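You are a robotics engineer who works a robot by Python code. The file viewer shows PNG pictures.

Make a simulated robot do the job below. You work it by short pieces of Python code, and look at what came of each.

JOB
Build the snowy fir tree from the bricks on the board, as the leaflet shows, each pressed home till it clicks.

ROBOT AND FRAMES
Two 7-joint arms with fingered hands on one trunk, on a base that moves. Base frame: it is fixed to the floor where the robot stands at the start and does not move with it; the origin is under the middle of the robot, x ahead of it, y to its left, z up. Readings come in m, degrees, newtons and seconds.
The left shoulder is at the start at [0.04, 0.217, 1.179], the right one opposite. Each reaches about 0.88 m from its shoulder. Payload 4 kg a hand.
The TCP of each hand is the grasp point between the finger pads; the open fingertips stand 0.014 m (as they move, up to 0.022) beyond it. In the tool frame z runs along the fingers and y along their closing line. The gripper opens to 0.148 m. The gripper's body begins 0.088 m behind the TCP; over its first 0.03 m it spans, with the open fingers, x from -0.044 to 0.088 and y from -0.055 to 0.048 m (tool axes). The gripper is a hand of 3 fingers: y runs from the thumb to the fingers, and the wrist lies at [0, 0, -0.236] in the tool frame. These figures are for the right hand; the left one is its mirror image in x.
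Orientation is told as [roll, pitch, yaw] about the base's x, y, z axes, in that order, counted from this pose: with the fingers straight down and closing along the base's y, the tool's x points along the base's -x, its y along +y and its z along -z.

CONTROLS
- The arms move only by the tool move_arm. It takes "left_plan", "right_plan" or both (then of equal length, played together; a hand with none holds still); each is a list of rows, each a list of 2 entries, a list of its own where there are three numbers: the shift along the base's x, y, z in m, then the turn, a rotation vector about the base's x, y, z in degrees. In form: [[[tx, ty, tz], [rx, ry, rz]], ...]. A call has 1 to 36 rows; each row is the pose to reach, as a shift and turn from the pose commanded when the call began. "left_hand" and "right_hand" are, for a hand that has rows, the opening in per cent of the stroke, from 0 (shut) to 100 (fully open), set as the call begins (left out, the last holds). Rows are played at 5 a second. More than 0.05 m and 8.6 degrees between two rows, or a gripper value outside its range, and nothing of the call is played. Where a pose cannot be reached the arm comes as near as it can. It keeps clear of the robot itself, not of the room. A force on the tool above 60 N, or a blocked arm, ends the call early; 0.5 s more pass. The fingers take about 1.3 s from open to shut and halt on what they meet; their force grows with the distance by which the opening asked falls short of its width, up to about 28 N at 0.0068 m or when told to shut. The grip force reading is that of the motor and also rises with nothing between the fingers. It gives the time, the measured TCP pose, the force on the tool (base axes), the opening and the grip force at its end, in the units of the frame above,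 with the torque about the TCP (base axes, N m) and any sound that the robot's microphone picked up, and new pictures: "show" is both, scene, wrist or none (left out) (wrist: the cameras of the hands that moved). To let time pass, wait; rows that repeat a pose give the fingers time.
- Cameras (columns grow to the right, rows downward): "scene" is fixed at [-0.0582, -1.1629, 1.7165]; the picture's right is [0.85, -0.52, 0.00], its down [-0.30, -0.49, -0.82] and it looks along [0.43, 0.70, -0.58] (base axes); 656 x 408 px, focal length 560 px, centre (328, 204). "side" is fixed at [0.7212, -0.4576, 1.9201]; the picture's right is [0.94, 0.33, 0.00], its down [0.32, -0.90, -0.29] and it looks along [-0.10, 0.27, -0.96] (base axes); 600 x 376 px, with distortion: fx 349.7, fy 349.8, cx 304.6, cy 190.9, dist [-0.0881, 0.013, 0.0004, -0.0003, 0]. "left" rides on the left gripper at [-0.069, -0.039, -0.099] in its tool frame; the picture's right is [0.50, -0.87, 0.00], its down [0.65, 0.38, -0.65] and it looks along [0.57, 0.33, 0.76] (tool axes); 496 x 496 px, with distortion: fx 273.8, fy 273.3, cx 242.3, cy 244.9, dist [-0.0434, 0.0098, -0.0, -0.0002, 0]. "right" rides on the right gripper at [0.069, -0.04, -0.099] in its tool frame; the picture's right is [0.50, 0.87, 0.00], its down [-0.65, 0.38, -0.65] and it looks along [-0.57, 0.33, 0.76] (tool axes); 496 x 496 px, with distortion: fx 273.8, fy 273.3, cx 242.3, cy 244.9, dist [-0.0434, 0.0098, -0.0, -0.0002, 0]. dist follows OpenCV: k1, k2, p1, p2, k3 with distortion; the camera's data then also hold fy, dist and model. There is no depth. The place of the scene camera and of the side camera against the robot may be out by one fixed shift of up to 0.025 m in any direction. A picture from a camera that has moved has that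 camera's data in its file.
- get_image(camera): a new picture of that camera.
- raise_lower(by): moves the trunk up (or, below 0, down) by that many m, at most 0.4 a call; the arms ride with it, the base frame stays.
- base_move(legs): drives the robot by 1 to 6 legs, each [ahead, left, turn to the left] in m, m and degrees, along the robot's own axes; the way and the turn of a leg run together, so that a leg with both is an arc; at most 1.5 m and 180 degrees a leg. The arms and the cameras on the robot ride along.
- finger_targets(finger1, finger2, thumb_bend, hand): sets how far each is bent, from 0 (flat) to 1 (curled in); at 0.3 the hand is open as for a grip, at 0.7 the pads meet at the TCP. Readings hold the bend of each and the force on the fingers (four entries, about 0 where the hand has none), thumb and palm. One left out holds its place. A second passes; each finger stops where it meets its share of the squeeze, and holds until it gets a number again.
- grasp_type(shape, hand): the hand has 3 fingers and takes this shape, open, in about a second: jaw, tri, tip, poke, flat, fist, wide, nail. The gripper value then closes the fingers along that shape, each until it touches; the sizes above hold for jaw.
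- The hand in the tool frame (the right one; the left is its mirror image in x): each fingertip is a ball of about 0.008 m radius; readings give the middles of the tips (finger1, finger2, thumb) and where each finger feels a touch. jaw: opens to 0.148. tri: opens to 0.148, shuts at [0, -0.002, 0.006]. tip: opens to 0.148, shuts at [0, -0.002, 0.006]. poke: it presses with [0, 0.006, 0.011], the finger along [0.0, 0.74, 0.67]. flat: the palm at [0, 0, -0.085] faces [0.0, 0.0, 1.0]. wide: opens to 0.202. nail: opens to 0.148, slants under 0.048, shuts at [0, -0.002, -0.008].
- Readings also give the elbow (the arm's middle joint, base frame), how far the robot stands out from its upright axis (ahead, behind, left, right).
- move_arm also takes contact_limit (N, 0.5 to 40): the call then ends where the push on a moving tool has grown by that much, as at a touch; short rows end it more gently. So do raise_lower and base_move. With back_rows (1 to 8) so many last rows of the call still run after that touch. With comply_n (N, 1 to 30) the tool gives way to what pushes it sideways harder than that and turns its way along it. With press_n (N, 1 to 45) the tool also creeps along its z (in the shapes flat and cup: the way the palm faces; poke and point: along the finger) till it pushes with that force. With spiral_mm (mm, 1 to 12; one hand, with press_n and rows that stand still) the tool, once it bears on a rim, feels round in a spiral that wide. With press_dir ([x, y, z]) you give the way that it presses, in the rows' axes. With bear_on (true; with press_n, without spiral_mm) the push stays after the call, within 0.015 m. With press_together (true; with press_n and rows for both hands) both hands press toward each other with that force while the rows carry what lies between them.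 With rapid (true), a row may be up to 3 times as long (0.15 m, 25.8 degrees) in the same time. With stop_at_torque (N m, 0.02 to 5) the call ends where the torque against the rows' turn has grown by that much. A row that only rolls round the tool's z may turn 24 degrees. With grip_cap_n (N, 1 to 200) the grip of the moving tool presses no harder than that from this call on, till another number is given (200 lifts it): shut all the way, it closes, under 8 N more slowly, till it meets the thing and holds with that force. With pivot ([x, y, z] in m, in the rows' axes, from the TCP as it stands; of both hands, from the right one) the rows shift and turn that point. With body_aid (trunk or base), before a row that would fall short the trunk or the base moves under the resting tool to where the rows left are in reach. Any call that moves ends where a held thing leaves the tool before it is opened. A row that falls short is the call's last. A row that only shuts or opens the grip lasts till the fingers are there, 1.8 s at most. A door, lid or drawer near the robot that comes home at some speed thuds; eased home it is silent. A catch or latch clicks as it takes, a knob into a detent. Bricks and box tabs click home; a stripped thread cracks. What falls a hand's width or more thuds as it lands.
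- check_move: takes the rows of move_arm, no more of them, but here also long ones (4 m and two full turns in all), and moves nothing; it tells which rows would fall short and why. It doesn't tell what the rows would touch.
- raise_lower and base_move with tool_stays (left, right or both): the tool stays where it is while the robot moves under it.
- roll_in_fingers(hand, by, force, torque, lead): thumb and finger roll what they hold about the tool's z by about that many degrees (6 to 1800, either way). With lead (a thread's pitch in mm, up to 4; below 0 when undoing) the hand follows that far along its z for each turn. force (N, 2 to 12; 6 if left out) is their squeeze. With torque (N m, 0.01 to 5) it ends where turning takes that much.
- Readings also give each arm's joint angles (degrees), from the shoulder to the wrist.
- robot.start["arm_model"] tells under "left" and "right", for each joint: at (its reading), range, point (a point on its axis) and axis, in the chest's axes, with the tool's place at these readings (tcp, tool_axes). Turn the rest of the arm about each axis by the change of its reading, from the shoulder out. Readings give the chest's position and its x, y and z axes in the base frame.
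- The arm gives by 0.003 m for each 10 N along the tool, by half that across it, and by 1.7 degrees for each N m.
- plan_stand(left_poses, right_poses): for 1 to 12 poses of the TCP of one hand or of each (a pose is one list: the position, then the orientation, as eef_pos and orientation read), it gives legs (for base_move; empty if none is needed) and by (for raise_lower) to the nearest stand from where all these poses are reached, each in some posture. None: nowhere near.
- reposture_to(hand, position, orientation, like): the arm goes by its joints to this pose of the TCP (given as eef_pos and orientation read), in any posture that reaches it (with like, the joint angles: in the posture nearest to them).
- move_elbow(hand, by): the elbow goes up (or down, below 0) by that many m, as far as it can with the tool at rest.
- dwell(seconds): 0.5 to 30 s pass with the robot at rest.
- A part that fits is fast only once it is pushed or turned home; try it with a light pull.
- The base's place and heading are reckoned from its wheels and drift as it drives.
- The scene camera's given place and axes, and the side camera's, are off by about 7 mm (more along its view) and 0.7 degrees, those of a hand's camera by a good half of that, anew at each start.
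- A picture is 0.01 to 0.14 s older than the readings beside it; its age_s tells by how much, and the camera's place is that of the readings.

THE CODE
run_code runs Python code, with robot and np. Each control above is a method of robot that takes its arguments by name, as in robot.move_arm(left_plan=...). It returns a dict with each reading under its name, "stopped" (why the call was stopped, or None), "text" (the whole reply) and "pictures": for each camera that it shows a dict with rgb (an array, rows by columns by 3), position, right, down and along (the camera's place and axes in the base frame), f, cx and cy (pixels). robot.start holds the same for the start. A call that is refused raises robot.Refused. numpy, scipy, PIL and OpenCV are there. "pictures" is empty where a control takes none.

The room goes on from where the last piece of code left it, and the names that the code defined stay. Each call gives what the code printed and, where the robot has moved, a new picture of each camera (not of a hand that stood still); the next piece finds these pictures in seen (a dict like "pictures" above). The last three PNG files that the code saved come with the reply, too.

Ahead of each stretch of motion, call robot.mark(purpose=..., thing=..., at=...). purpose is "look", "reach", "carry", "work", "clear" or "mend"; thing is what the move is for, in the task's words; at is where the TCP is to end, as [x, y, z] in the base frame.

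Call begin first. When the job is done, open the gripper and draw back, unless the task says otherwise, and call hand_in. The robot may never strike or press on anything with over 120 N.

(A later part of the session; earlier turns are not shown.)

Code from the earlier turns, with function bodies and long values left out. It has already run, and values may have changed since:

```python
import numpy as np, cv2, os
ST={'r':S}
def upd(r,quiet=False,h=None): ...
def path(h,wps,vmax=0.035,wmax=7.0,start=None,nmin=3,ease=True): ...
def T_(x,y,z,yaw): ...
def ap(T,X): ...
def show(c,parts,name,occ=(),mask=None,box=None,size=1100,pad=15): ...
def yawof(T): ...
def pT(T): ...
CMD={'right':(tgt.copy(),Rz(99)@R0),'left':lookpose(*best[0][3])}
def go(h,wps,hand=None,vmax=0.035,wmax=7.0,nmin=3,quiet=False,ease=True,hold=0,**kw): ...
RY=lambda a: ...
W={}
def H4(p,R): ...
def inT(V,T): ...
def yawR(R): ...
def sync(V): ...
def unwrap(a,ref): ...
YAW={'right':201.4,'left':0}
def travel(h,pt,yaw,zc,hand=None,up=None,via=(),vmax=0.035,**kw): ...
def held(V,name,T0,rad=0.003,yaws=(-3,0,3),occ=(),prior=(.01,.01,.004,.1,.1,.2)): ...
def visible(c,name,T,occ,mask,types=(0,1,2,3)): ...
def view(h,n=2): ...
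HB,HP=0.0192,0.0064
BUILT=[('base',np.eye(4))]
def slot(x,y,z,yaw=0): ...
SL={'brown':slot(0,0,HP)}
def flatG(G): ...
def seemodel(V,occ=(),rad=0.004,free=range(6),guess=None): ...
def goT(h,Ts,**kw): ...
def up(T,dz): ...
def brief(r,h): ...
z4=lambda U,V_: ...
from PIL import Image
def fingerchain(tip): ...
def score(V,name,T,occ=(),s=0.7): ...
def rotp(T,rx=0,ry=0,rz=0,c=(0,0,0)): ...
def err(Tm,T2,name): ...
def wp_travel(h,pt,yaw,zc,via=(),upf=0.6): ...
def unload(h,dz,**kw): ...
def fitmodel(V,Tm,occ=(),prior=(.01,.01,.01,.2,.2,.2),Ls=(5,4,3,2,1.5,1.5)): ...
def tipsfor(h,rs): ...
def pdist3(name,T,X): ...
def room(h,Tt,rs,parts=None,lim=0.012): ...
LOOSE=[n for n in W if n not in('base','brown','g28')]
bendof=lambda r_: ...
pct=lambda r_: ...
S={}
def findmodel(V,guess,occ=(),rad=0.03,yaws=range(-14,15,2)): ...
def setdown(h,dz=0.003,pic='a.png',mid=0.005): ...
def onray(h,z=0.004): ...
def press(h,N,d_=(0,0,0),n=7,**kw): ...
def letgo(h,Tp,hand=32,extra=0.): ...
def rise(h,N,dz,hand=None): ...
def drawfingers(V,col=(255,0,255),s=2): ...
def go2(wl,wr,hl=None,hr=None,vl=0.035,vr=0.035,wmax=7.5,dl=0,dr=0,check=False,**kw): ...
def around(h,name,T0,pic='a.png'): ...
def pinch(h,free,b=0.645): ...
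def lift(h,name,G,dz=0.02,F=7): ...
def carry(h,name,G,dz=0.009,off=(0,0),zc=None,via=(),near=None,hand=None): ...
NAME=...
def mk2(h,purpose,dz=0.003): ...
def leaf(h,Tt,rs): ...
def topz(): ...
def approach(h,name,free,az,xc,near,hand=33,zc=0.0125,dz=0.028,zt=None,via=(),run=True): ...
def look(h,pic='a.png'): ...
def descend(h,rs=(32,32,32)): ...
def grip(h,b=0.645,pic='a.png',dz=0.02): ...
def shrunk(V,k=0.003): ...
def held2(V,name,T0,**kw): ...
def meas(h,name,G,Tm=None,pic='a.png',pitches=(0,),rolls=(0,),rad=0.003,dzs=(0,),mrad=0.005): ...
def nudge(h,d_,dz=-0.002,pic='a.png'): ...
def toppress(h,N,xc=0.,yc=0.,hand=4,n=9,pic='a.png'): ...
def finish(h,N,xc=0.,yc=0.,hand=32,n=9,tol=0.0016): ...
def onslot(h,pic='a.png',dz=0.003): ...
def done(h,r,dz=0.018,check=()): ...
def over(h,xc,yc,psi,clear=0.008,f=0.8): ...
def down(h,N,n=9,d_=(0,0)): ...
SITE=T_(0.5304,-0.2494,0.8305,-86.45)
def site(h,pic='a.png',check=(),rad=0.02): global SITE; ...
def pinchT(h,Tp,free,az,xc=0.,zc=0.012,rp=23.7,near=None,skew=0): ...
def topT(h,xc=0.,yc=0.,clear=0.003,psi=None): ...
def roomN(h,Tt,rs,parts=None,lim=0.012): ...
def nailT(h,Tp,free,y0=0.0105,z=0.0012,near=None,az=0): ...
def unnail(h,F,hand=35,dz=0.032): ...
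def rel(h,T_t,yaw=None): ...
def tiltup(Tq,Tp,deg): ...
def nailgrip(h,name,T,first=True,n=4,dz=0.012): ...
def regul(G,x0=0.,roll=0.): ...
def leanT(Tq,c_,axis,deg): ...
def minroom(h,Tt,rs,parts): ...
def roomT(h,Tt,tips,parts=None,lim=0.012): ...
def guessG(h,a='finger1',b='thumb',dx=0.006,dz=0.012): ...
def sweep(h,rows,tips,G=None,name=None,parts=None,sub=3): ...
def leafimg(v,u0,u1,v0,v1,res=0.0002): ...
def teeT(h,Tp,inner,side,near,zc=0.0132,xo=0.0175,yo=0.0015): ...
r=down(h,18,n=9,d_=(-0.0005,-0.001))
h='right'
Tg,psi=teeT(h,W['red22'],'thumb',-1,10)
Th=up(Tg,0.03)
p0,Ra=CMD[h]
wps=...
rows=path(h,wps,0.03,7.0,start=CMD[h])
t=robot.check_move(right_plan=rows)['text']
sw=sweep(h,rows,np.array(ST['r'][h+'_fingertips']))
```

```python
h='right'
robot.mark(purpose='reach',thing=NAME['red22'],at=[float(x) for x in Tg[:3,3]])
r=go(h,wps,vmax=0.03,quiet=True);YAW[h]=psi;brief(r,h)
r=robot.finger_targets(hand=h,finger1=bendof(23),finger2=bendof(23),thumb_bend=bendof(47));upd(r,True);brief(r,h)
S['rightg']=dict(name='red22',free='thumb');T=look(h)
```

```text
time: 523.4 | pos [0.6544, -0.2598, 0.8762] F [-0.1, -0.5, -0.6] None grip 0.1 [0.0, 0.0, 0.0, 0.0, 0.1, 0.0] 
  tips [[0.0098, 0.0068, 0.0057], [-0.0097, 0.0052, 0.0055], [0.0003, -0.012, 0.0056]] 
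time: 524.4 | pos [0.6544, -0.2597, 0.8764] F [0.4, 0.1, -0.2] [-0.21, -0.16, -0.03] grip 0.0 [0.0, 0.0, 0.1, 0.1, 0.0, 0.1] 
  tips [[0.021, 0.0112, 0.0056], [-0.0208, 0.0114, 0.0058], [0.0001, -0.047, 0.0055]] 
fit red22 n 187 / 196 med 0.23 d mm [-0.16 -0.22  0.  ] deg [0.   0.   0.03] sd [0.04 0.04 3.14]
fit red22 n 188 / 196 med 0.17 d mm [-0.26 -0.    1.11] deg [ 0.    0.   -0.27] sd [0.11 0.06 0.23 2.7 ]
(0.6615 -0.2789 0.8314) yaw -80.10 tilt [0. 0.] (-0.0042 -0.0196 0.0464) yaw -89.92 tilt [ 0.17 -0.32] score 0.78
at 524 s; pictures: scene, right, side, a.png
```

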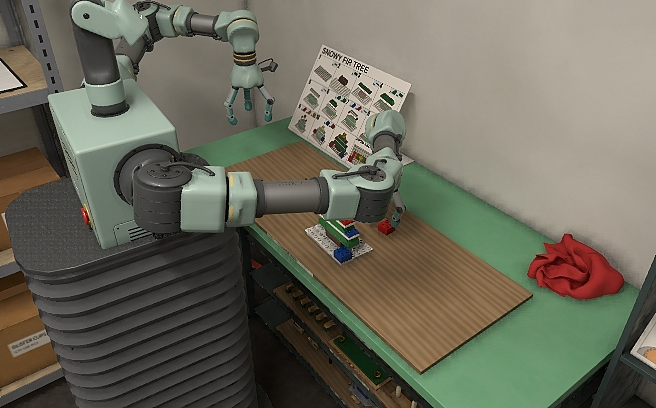

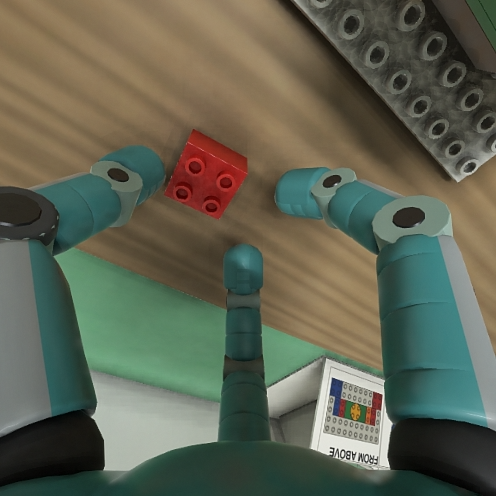

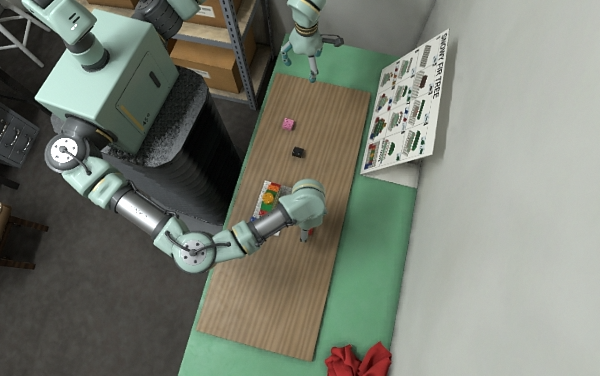

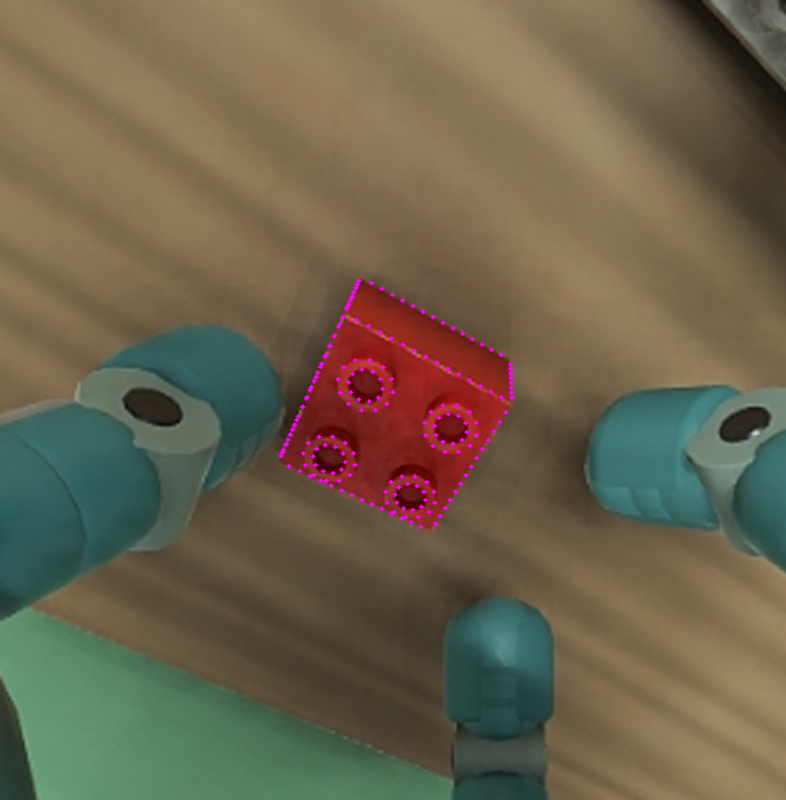

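```python
h='right'
Tg,psi=teeT(h,T,'thumb',-1,10,zc=0.0128,yo=0.001);dz=CMD[h][0][2]-Tg[2,3]
r=goT(h,[up(Tg,dz*0.7),Tg],vmax=0.011,quiet=True);YAW[h]=psi;brief(r,h);V,T=around(h,'red22',T);G0=inT(V,T)
if max(r[h+'_finger forces'])<1 and abs(r[h+'_force'][2])<3 and abs(G0[0,3])<0.0035:
    r=robot.finger_targets(hand=h,finger1=bendof(11.5),finger2=bendof(11.5),thumb_bend=bendof(35));upd(r,True);brief(r,h);print(r[h+'_bend'])
    V=view(h);sync(V);T,G=held2(V,'red22',V['Tt']@G0,rad=0.005,dzs=(0,-0.002),yaws=(-8,-4,0,4,8))
    show(V,[('red22',T)],'a.png',mask=V['mask'],pad=80,size=800)
```

```text
time: 526.1 | pos [0.6582, -0.2622, 0.8517] F [0.3, -0.1, 0.8] None grip 0.0 [0.0, 0.1, 0.1, 0.1, 0.0, 0.0] 
  tips [[0.021, 0.0112, 0.0056], [-0.0208, 0.0114, 0.0058], [0.0001, -0.047, 0.0055]] 
fit red22 n 189 / 192 med 0.19 d mm [-0.07 -0.3  -0.04] deg [0.   0.   0.15] sd [0.1  0.06 0.16 2.42]
(0.6619 -0.2787 0.8314) yaw -79.94 tilt [0. 0.] (-0.0001 -0.0166 0.0199) yaw -90.05 tilt [-0.14  0.06] 0.75
[[-27.8, -21.1, 14.3], [-28.0, 20.7, 14.2], [30.4, -0.3, 14.4]]
time: 527.2 | pos [0.6582, -0.2622, 0.8519] F [-0.4, -0.5, -0.1] [-0.06, 0.09, 0.12] grip 7.5 [3.5, 4.7, 0.0, 0.0, 7.2, 0.1] 
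  tips [[0.007, 0.0044, 0.0062], [-0.0078, 0.0044, 0.0055], [-0.0005, -0.0365, 0.0061]] [[0.0063, 0.0008, 0.0055], [-0.007, 0.0003, 0.0086], [-0.0008, -0.0318, 0.0062]]
[0.7, 0.7, 0.55]
[np.float64(0.73), np.float64(0.73)]
red22 (0.6617 -0.2773 0.8317) yaw -79.87 tilt [-0.51 -0.83] | in tool (-0.0001 -0.0151 0.0198) yaw -90.12 tilt [ 0.51 -0.69]
tips on part [[-19.6, -7.0, 13.4], [-19.6, 7.8, 14.0], [21.3, 0.4, 14.0]]
at 527 s; pictures: scene, right, side, a.png
```

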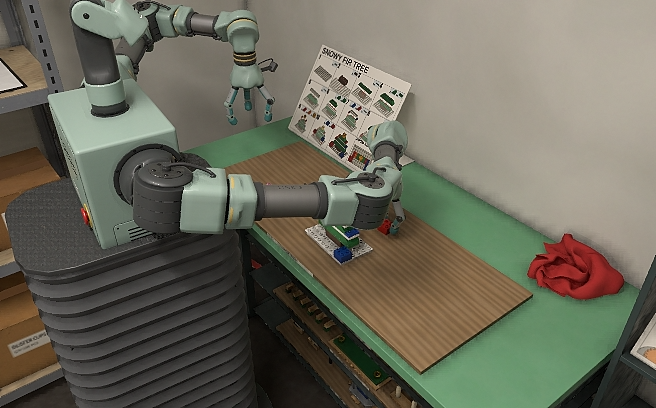

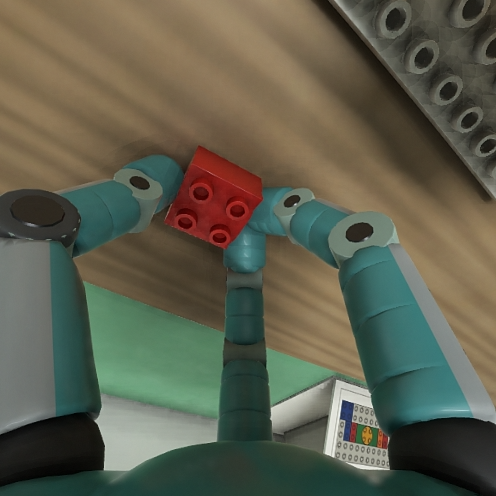

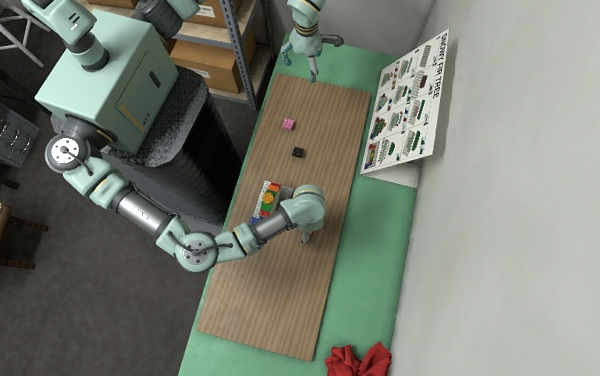

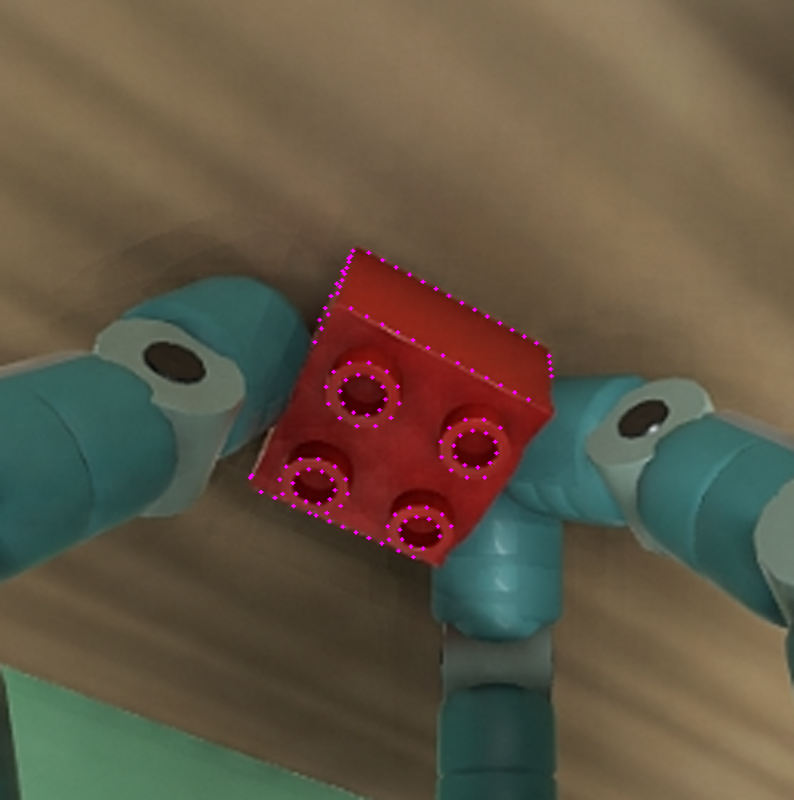

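```python
h='right'
Tt=SITE@T_(-0.002,-0.007,0.011,0)@SL['red22']@np.linalg.inv(G);pe=Tt[:3,3];p0,Ra=CMD[h];y1=unwrap(yawR(Tt[:3,:3]),YAW[h]);print(pT(Tt),y1)
wps=[(p0+[0,0.003,0.022],Ra),((0.635,-0.19,0.91),RY(8)),((0.555,-0.135,0.925),RY(5)),((0.49,-0.148,0.902),RY(y1)),(pe+[-0.004,0.005,0.01],RY(y1)),(pe,Tt[:3,:3])]
rows=path(h,wps,0.028,6.0,start=CMD[h]);t=robot.check_move(right_plan=rows)['text'];print(len(rows),t.split('\n')[0])
sw=sweep(h,rows,np.array(ST['r'][h+'_fingertips']),G,'red22');print([o[:5] for o in sw])
Tf=SITE@T_(0,0,0.002,0)@SL['red22']@np.linalg.inv(G);print(robot.check_move(right_plan=[rel(h,Tt),rel(h,Tf)])['text'].split('\n')[0],roomT(h,Tf,np.array(ST['r'][h+'_fingertips']),lim=0.008))
```

```text
(0.4903 -0.1715 0.8675) yaw -177.18 tilt [-0.47 -0.71] 2.818609950319191
14 every row is in reach
[(0, 29, 'red12b', 61, 'base'), (1, 33, 'slopeC', 61, 'base'), (2, 35, 'yellow', 63, 'base'), (3, 29, 'yellow', 65, 'base'), (4, 28, 'yellow', 64, 'base'), (5, 30, 'yellow', 58, 'red12a'), (6, 36, 'yellow', 39, 'red12a'), (7, 28, 'orange', 22, 'red12a'), (8, 14, 'orange', 18, 'red12a'), (9, 10, 'orange', 18, 'red12a'), (10, 6, 'red12a', 14, 'w28'), (11, 9, 'red12a', 7, 'red12a'), (12, 14, 'slopeE', 9, 'g28'), (13, 11, 'slopeF', 7, 'base')]
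every row is in reach [('finger1', 'base', 4.4), ('finger2', 'base', 5.0), ('thumb', 'base', 4.5), ('thumb', 'brown', 6.8), ('thumb', 'g28', 5.0), ('thumb', 'slopeF', 4.5), ('thumb', 'g24', 4.5), ('thumb', 'w28', 5.0), ('thumb', 'slopeE', 4.8), ('thumb', 'g22', 5.6), ('thumb', 'w26', 4.9), ('thumb', 'slopeA', 4.9), ('thumb', 'orange', 5.2)]
at 527 s; pictures: scene, side
```

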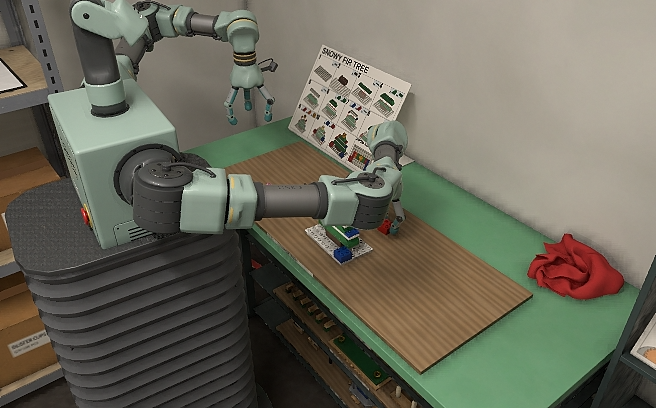

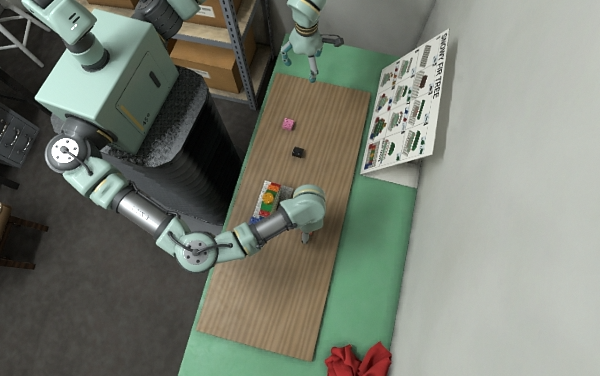

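```python
h='right'
wps=[(p0+[0,0.003,0.022],Ra),((0.638,-0.18,0.915),RY(8)),((0.56,-0.115,0.935),RY(5)),((0.483,-0.128,0.915),RY(y1)),(pe+[-0.008,0.009,0.014],RY(y1)),(pe,Tt[:3,:3])]
rows=path(h,wps,0.026,6.0,start=CMD[h]);t=robot.check_move(right_plan=rows)['text'];print(len(rows),t.split('\n')[0]);assert 'every row is in reach' in t
sw=sweep(h,rows,np.array(ST['r'][h+'_fingertips']),G,'red22');print([o[:5] for o in sw])
assert min(o[1] for o in sw[:-1])>=13 and min(o[3] for o in sw)>=6
robot.mark(purpose='carry',thing=NAME['red22'],at=[float(x) for x in pe])
r=go(h,wps,vmax=0.026,wmax=6,quiet=True);YAW[h]=y1;brief(r,h)
s=meas(h,'red22',G,mrad=0.006,rolls=(-5,0,5))
```

```text
17 every row is in reach
[(0, 29, 'red12b', 61, 'base'), (1, 33, 'slopeC', 61, 'base'), (2, 38, 'slopeC', 64, 'base'), (3, 33, 'yellow', 67, 'base'), (4, 32, 'yellow', 69, 'base'), (5, 35, 'yellow', 70, 'base'), (6, 42, 'yellow', 63, 'red12a'), (7, 51, 'yellow', 49, 'red12a'), (8, 47, 'orange', 43, 'red12a'), (9, 40, 'orange', 40, 'red12a'), (10, 35, 'orange', 41, 'red12a'), (11, 31, 'orange', 39, 'red12a'), (12, 29, 'red12a', 34, 'red12a'), (13, 21, 'red12a', 22, 'w28'), (14, 19, 'slopeE', 14, 'slopeF'), (15, 15, 'w28', 10, 'slopeF'), (16, 11, 'slopeF', 7, 'base')]
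time: 531.1 | pos [0.4888, -0.1719, 0.8656] F [-0.3, -0.7, 0.1] None grip 8.3 [3.4, 4.7, 0.1, 0.1, 7.7, 0.0] 
  tips [[0.0063, 0.0044, 0.0052], [-0.0078, 0.0044, 0.0055], [-0.0005, -0.0365, 0.0061]] [[0.0069, 0.0006, 0.0046], [-0.0065, 0.0013, 0.0078], [-0.0001, -0.0309, 0.0059]]
fit base n 563 / 595 med 0.23 d mm [ 0.32 -0.02 -0.23] deg [-0.06  0.04  0.03] sd [0.04 0.03 0.07 0.58 1.29 0.74]
model (0.5326 -0.2502 0.8303) yaw -87.03 tilt [0.04 0.06]
[np.float64(0.73), np.float64(0.73), np.float64(0.73)]
red22 (0.4896 -0.1855 0.8460) yaw -86.61 tilt [ 2.96 -0.57] | in tool (0.0002 -0.0145 0.0197) yaw -90.53 tilt [-2.29 -1.32]
tips on part [[-19.2, -6.5, 13.8], [-19.1, 7.6, 14.1], [21.7, -0.0, 14.1]]
off slot (-0.0028 -0.0077 0.0094) yaw 0.42 tilt [0.78 2.89]
at 531 s; pictures: scene, right, side, a.png
```

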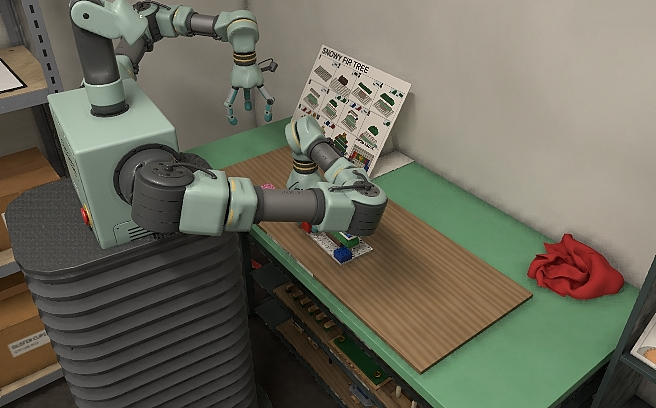

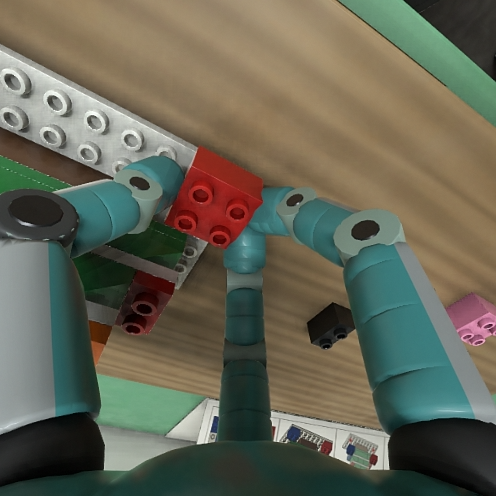

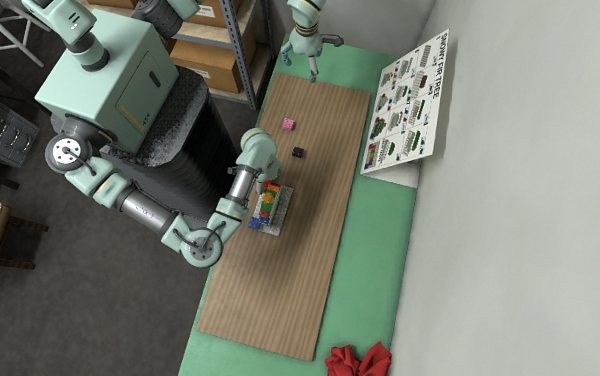

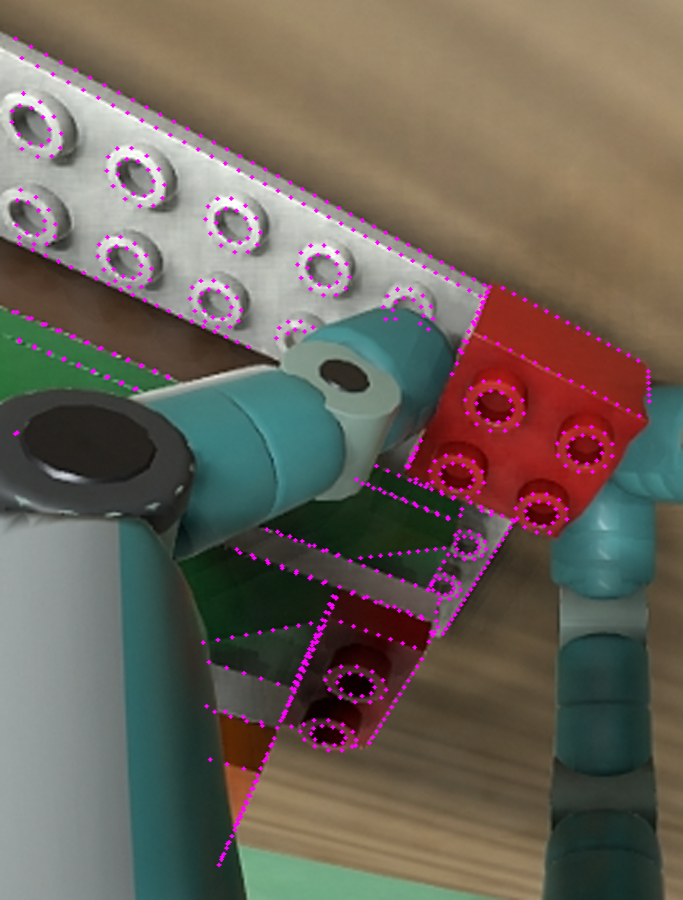

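```python
h='right';s=S[h];Ts=s['Tm']@SL['red22'];iG=np.linalg.inv(s['G'])
Tb=up(Ts,0.0024)@iG;Tm_=up(Ts@T_(0,-0.0008,0,0),0.0072)@iG
mk2(h,'carry');r=goT(h,[Tm_,Tb],vmax=0.003,quiet=True);brief(r,h)
s=meas(h,'red22',s['G'],Tm=s['Tm'],rad=0.002,mrad=0.003)
```

```text
time: 532.7 | pos [0.4972, -0.1742, 0.8599] F [0.0, 0.4, 2.6] None grip 8.3 [3.6, 4.9, 0.0, 0.0, 7.9, 0.0] 
  tips [[0.0063, 0.0044, 0.0052], [-0.0078, 0.0044, 0.0055], [-0.0005, -0.0365, 0.0061]] [[0.0073, 0.0002, 0.006], [-0.0071, 0.0009, 0.0079], [0.0004, -0.0317, 0.0057]]
fit base n 579 / 622 med 0.26 d mm [-0.6   0.18  0.3 ] deg [ 0.04  0.06 -0.01] sd [0.04 0.04 0.07 0.59 1.42 0.73]
model (0.5329 -0.2507 0.8306) yaw -87.04 tilt [0.1  0.02]
[np.float64(0.73)]
red22 (0.4980 -0.1884 0.8404) yaw -87.05 tilt [0.1  0.32] | in tool (0.0004 -0.0146 0.0194) yaw -90.41 tilt [-2.52 -1.  ]
tips on part [[-19.3, -6.4, 13.6], [-19.2, 7.7, 13.9], [21.6, 0.1, 13.7]]
off slot (0.0000 0.0003 0.0033) yaw -0.01 tilt [-0.31  0.01]
at 533 s; pictures: scene, right, side, a.png
```

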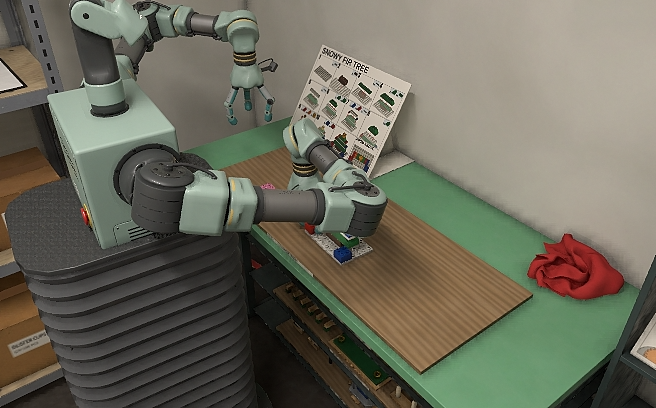

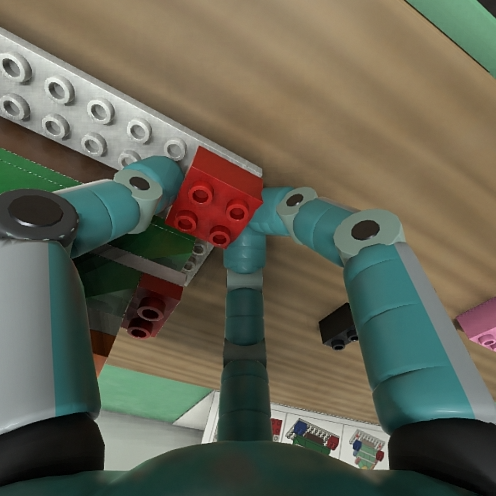

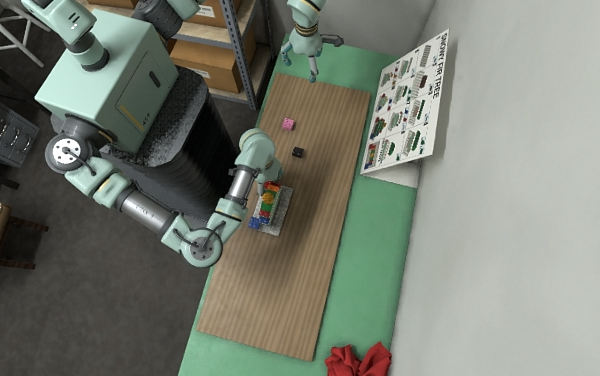

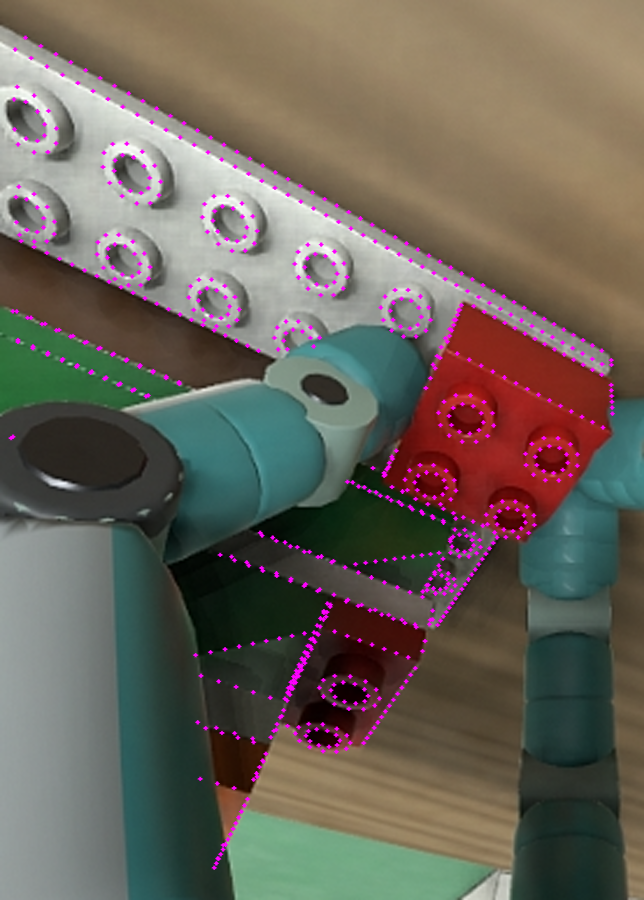

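```python
h='right';s=S[h];Ts=s['Tm']@SL['red22']
Tp=H4(ap(Ts,np.array([[-0.003,-0.0028,HB+0.004+0.003+0.014+0.008]]))[0],RY(5.5))
robot.mark(purpose='work',thing=NAME['red22'],at=[float(x) for x in Tp[:3,3]-[0,0,0.011]])
r=robot.finger_targets(hand=h,finger1=bendof(24),finger2=bendof(24),thumb_bend=bendof(45));upd(r,True);brief(r,h)
s=onslot(h);E=s['E'];assert np.hypot(*E[:2,3])<0.0015 and E[2,2]>0.996
bp=[(n,s['Tm']@t) for n,t in BUILT];Ts=s['Tm']@SL['red22']
Tp=H4(ap(Ts,np.array([[-0.003,-0.0028,HB+0.004+0.003+0.014+0.008]]))[0],RY(5.5))
for rs in((24,24,45),(10,10,10)): print(rs,minroom(h,Tp,rs,bp),minroom(h,up(Tp,-0.012),rs,bp))
p0,Ra=CMD[h];wps=[(np.r_[p0[:2]+[-0.001,0],p0[2]+0.85*(Tp[2,3]-p0[2])],Ra),(Tp[:3,3],Tp[:3,:3])]
rows=path(h,wps,0.012,8,start=CMD[h]);sw=sweep(h,rows,tipsfor(h,(24,24,45)),parts=bp+[('red22',s['T'])]);print(sw)
assert min(o[1] for o in sw)>=2
r=go(h,wps,vmax=0.012,wmax=8,quiet=True);YAW[h]=5.5;brief(r,h)
assert max(r[h+'_finger forces'])<0.8
r=robot.finger_targets(finger1=0.685,finger2=0.685,thumb_bend=0.685,hand=h);upd(r,True);brief(r,h)
s=onslot(h)
tq=ap(np.linalg.inv(s['Tm']@SL['red22'])@s['V']['Tt'],np.array(ST['r'][h+'_fingertips']));print((tq*1e3).round(1))
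```

```text
time: 533.8 | pos [0.4972, -0.1742, 0.859] F [0.6, -0.2, -0.4] [-0.14, 0.17, 0.44] grip 0.0 [0.0, 0.0, 0.1, 0.1, 0.0, 0.1] 
  tips [[0.0224, 0.0127, 0.0059], [-0.0206, 0.013, 0.0062], [0.0002, -0.0454, 0.0057]] 
fit base n 572 / 626 med 0.25 d mm [ 0.11 -0.24  0.31] deg [-0.01 -0.    0.03] sd [0.04 0.03 0.06 0.55 1.33 0.7 ]
model (0.5329 -0.2511 0.8309) yaw -87.01 tilt [0.1  0.03]
[np.float64(0.78)]
red22 (0.4979 -0.1891 0.8408) yaw -87.32 tilt [ 0.52 -1.67] | in tool (0.0003 -0.0152 0.0185) yaw -90.07 tilt [-2.83 -3.01]
tips on part [[-28.5, -22.6, 10.0], [-28.7, 20.4, 11.8], [29.5, -0.6, 14.3]]
off slot (0.0003 0.0003 0.0035) yaw -0.30 tilt [1.72 0.34]
(24, 24, 45) {'finger2': ('w28', 6.6), 'thumb': ('g22', 5.7)} {'finger1': ('base', 19.8), 'finger2': ('slopeF', 6.6), 'thumb': ('w28', 5.7)}
(10, 10, 10) {'finger1': ('slopeF', 19.4), 'finger2': ('w28', 2.9), 'thumb': ('slopeA', 6.7)} {'finger1': ('base', 18.7), 'finger2': ('slopeF', 3.0), 'thumb': ('w26', 6.6)}
[(0, 3, 'red22', 1000, '', 230), (1, 3, 'red22', 1000, '', 232), (2, 4, 'red22', 1000, '', 236), (3, 7, 'red22', 1000, '', 241), (4, 6, 'slopeE', 1000, '', 245), (5, 6, 'g22', 1000, '', 246)]
time: 535.5 | pos [0.4951, -0.1858, 0.8867] F [-0.8, 0.3, -0.1] None grip 0.0 [0.1, 0.0, 0.0, 0.1, 0.1, 0.1] 
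  tips [[0.0224, 0.0127, 0.0059], [-0.0211, 0.0125, 0.0061], [-0.0004, -0.045, 0.0062]] 
time: 536.3 | pos [0.495, -0.1859, 0.8864] F [-0.3, 0.0, -0.3] [-0.12, 0.2, -0.41] grip 0.1 [0.0, 0.0, 0.0, 0.0, 0.1, 0.0] 
  tips [[0.0102, 0.0064, 0.0058], [-0.0109, 0.0059, 0.0055], [0.0, -0.0141, 0.0059]] 
fit base n 824 / 867 med 0.24 d mm [-1.11 -0.24  1.  ] deg [-0.01  0.21 -1.03] sd [0.03 0.03 0.07 0.69 1.11 0.67]
model (0.5329 -0.2501 0.8319) yaw -87.04 tilt [0.31 0.03]
[np.float64(0.45)]
red22 (0.4986 -0.1868 0.8398) yaw -86.32 tilt [ 1.72 -3.63] | in tool (-0.0038 -0.0027 0.0473) yaw -88.47 tilt [-1.14 -3.74]
tips on part [[-11.4, -15.1, 40.5], [-11.5, 6.0, 41.3], [8.8, -4.4, 41.9]]
off slot (-0.0010 0.0010 0.0014) yaw 0.74 tilt [3.72 1.23]
[[ -9.5 -13.4  42.9]
 [ -9.9   7.7  43.2]
 [ 10.6  -2.4  42.8]]
at 536 s; pictures: scene, right, side, a.png
```

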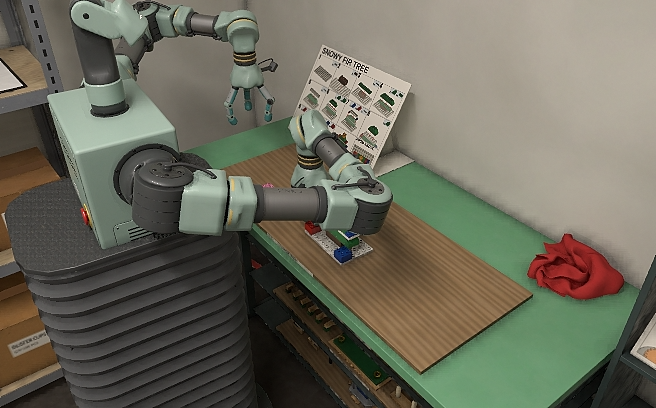

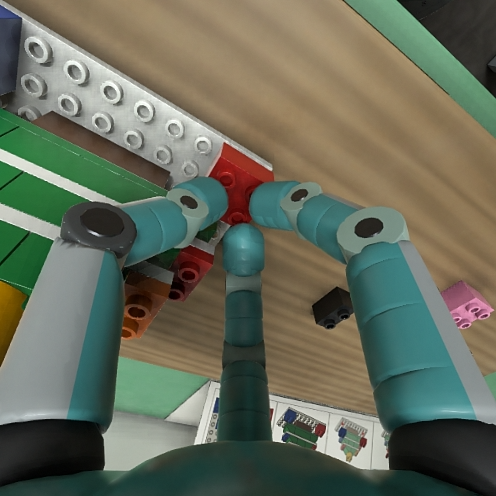

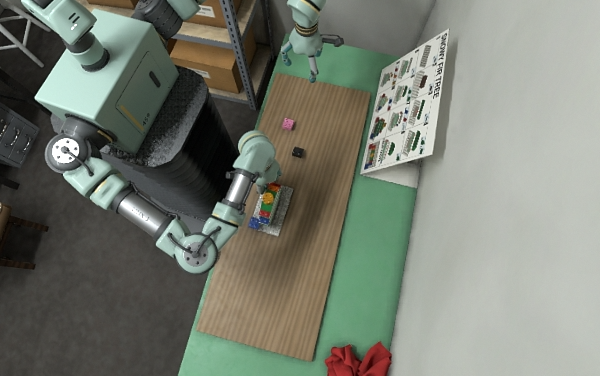

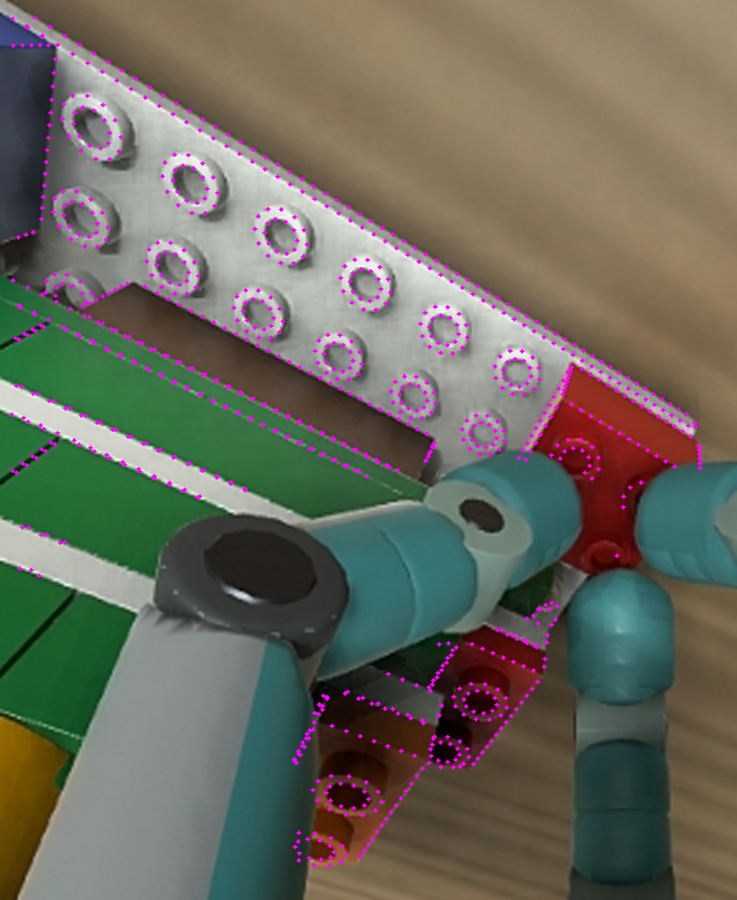

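```python
h='right'
r=down(h,18,n=9,d_=(0.0003,0.0003))
ok=done(h,r,dz=0.016)
YAW[h]=unwrap(yawR(CMD[h][1]),YAW[h]);print(ok,LOOSE)
```

```text
time: 538.8 | heard: click | pos [0.4949, -0.1867, 0.8766] F [-0.2, -4.7, 18.7] [-0.33, -1.24, 15.49] grip 9.6 [5.5, 0.2, 0.0, 0.0, 12.8, 0.1] 
  tips [[0.0094, 0.0074, 0.0056], [-0.0124, 0.008, 0.0045], [0.0005, -0.0074, 0.0064]] [[0.0086, 0.0053, 0.015], None, [0.004, -0.0098, 0.0147]]
time: 540.1 | stopped in row 4 (right hand): the held thing left the tool; the commanded pose is now the measured one | pos [0.4949, -0.1867, 0.8859] F [-0.7, 1.0, 0.8] None grip 0.1 [0.0, 0.0, 0.0, 0.0, 0.0, 0.0] 
  tips [[0.0104, 0.0059, 0.0058], [-0.0085, 0.0058, 0.006], [-0.0001, -0.0119, 0.0061]] 
fit base n 908 / 962 med 0.26 d mm [-0.53  0.28  0.32] deg [0.01 0.42 0.42] sd [0.03 0.03 0.06 0.62 1.   0.61]
model (0.5313 -0.2529 0.8308) yaw -85.64 tilt [ 0.42 -0.  ]
score 0.77
red22 dz mm -0.09 score 0.54
True ['pink', 'black']
at 540 s; pictures: scene, side, a.png
```

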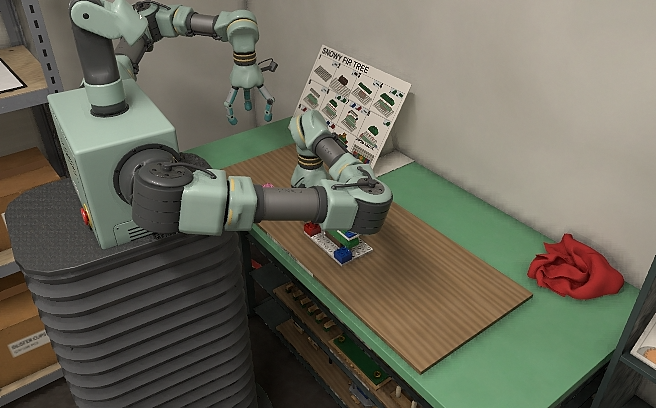

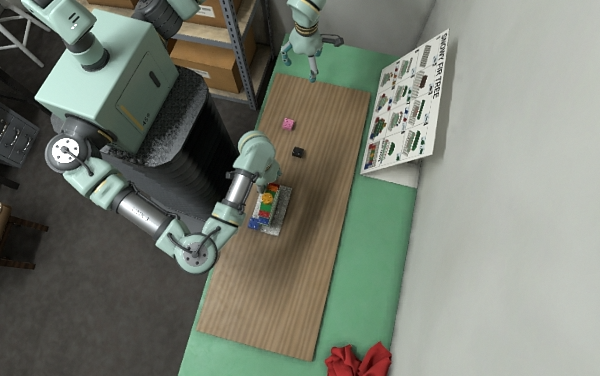

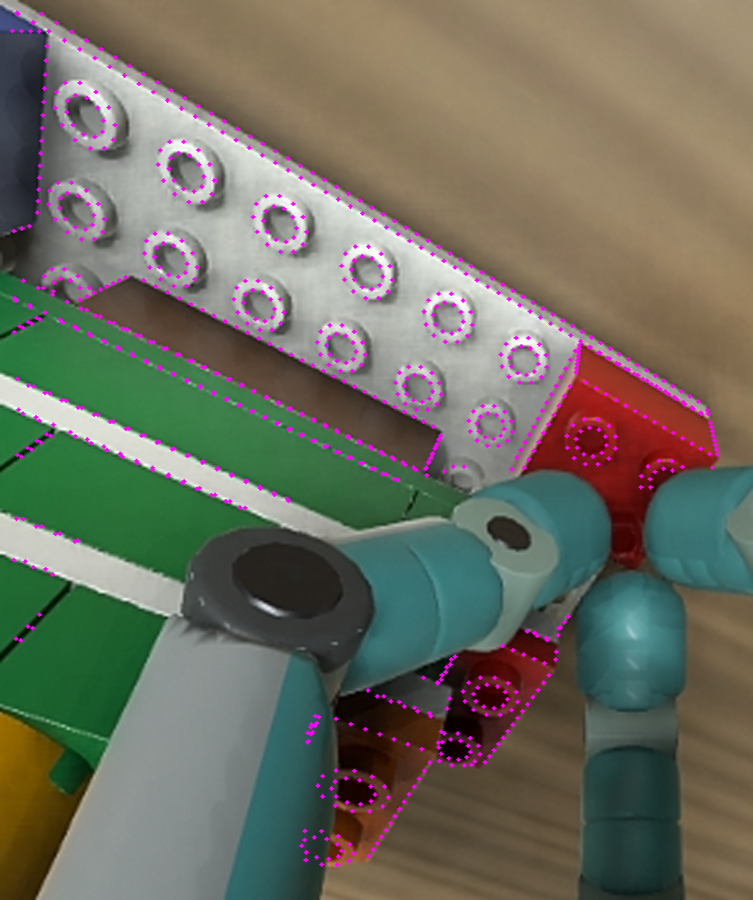

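```python
h='right';p0,Ra=CMD[h]
wps=[(p0+[-0.004,0.003,0.018],Ra),((0.482,-0.185,0.95),RY(3)),((0.478,-0.215,1.0),RY(-5))]
rows=path(h,wps,0.03,7,start=CMD[h]);t=robot.check_move(right_plan=rows)['text'];print(len(rows),t.split('\n')[0]);assert 'every row is in reach' in t
sw=sweep(h,rows,np.array(ST['r'][h+'_fingertips']));print([o[:3] for o in sw]);assert min(o[1] for o in sw)>=3
robot.mark(purpose='clear',thing='snowy fir tree',at=[0.478,-0.215,1.0])
r=go(h,wps,vmax=0.03,quiet=True);YAW[h]=-5;brief(r,h)
V,Tm=site(h,check=[n for n,t in BUILT[1:]])
```

```text
7 every row is in reach
[(0, 4, 'slopeA'), (1, 6, 'slopeE'), (2, 11, 'orange'), (3, 23, 'orange'), (4, 37, 'slopeA'), (5, 46, 'yellow'), (6, 49, 'yellow')]
time: 541.9 | pos [0.4787, -0.2134, 0.9991] F [-0.2, 0.3, 0.2] None grip 0.1 [0.0, 0.0, 0.0, 0.0, 0.0, 0.0] 
  tips [[0.01, 0.0057, 0.0064], [-0.0095, 0.0063, 0.0058], [-0.0001, -0.0119, 0.0061]] 
fit base n 1626 / 1774 med 0.21 d mm [-0.7  -0.2   0.56] deg [-0.05  0.43 -0.17] sd [0.05 0.04 0.11 0.85 0.95 0.62]
model (0.5297 -0.2525 0.8311) yaw -85.81 tilt [0.43 0.04]
score 0.74
brown dz mm 0.47 score 0.72
g28 dz mm -0.20 score 0.34
slopeF dz mm 0.18 score 0.37
g24 dz mm 0.21 score 0.48
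slopeB dz mm 0.16 score 0.40
w28 dz mm 0.32 score 0.70
slopeE dz mm -0.02 score 0.69
g22 dz mm -0.02 score 0.67
slopeD dz mm 0.06 score 0.64
blue12 dz mm -0.18 score 0.69
red12a dz mm -0.41 score 0.57
w26 dz mm 0.27 score 0.67
slopeA dz mm -0.09 score 0.65
slopeC dz mm -0.05 score 0.54
yellow dz mm -0.18 score 0.00
orange hidden
red12b dz mm -0.15 score 0.72
blue22 dz mm -0.30 score 0.71
red22 dz mm -0.20 score 0.71
at 542 s; pictures: scene, right, side, a.png
```

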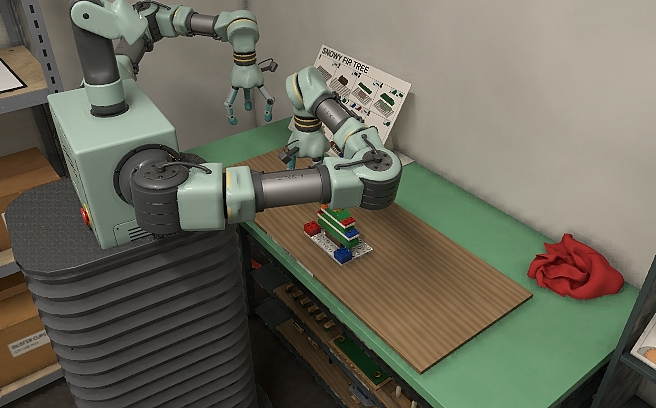

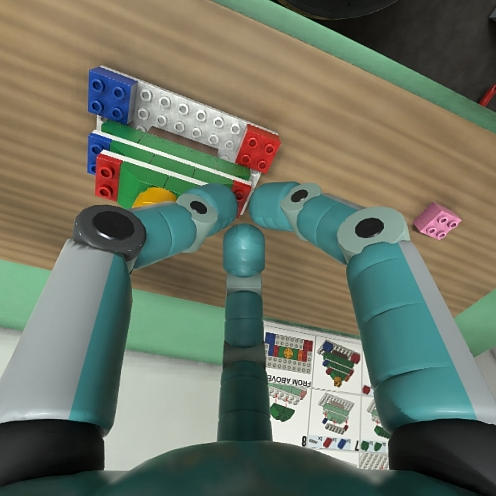

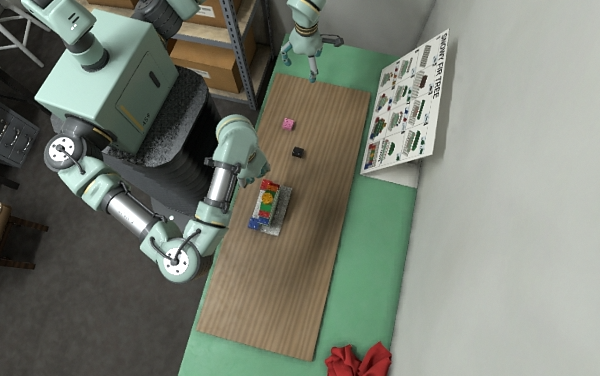

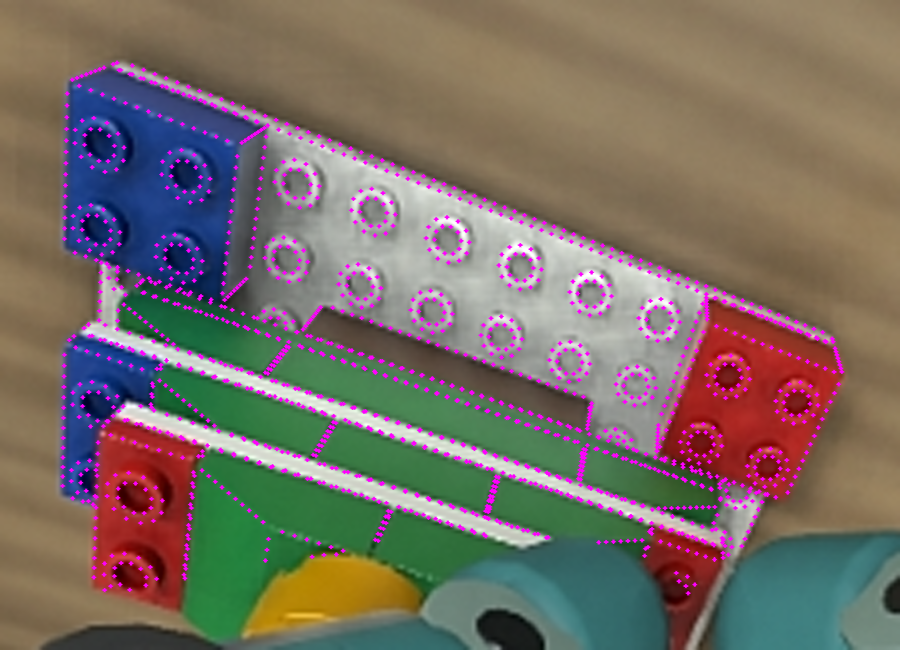

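```python
h='right'
wps=[((0.475,-0.30,1.035),RY(10)),((0.47,-0.47,1.05),RY(45))]
rows=path(h,wps,0.035,7,start=CMD[h]);t=robot.check_move(right_plan=rows)['text'];print(len(rows),t.split('\n')[0]);assert 'every row is in reach' in t
print(min(o[1] for o in sweep(h,rows,tipsfor(h,(82,82,82)))))
robot.mark(purpose='clear',thing='snowy fir tree',at=[0.47,-0.47,1.05])
r=go(h,wps,hand=90,quiet=True);YAW[h]=45;brief(r,h)
V=view(h);Tm=seemodel(V,rad=0.005);show(V,[(n,Tm@t) for n,t in BUILT],'a.png',mask=V['mask'],size=900)
sc_=np.mean([robot.get_image(camera='scene')['pictures']['scene']['rgb'].astype(float) for i in range(3)],0).astype(np.uint8)
Image.fromarray(sc_).crop((240,150,420,290)).resize((1080,840),Image.BICUBIC).save('b.png')
sd_=robot.get_image(camera='side')['pictures']['side']['rgb'];Image.fromarray(sd_).crop((220,100,400,260)).resize((1080,960),Image.BICUBIC).save('c.png')
```

```text
10 every row is in reach
57
time: 544.5 | pos [0.4713, -0.4727, 1.0504] F [-0.2, -0.3, 0.8] None grip 0.1 [0.0, 0.1, 0.0, 0.0, 0.0, 0.0] 
  tips [[0.0641, 0.0368, 0.0066], [-0.0643, 0.0374, 0.0059], [0.0001, -0.0738, 0.0061]] 
fit base n 2001 / 2211 med 0.31 d mm [-0.12 -0.44  1.09] deg [-0.02  0.04  0.08] sd [0.08 0.25 0.25 1.17 1.06 0.9 ]
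model (0.5308 -0.2518 0.8316) yaw -85.73 tilt [0.04 0.02]
at 544 s; pictures: scene, right, side, a.png, b.png, c.png
```

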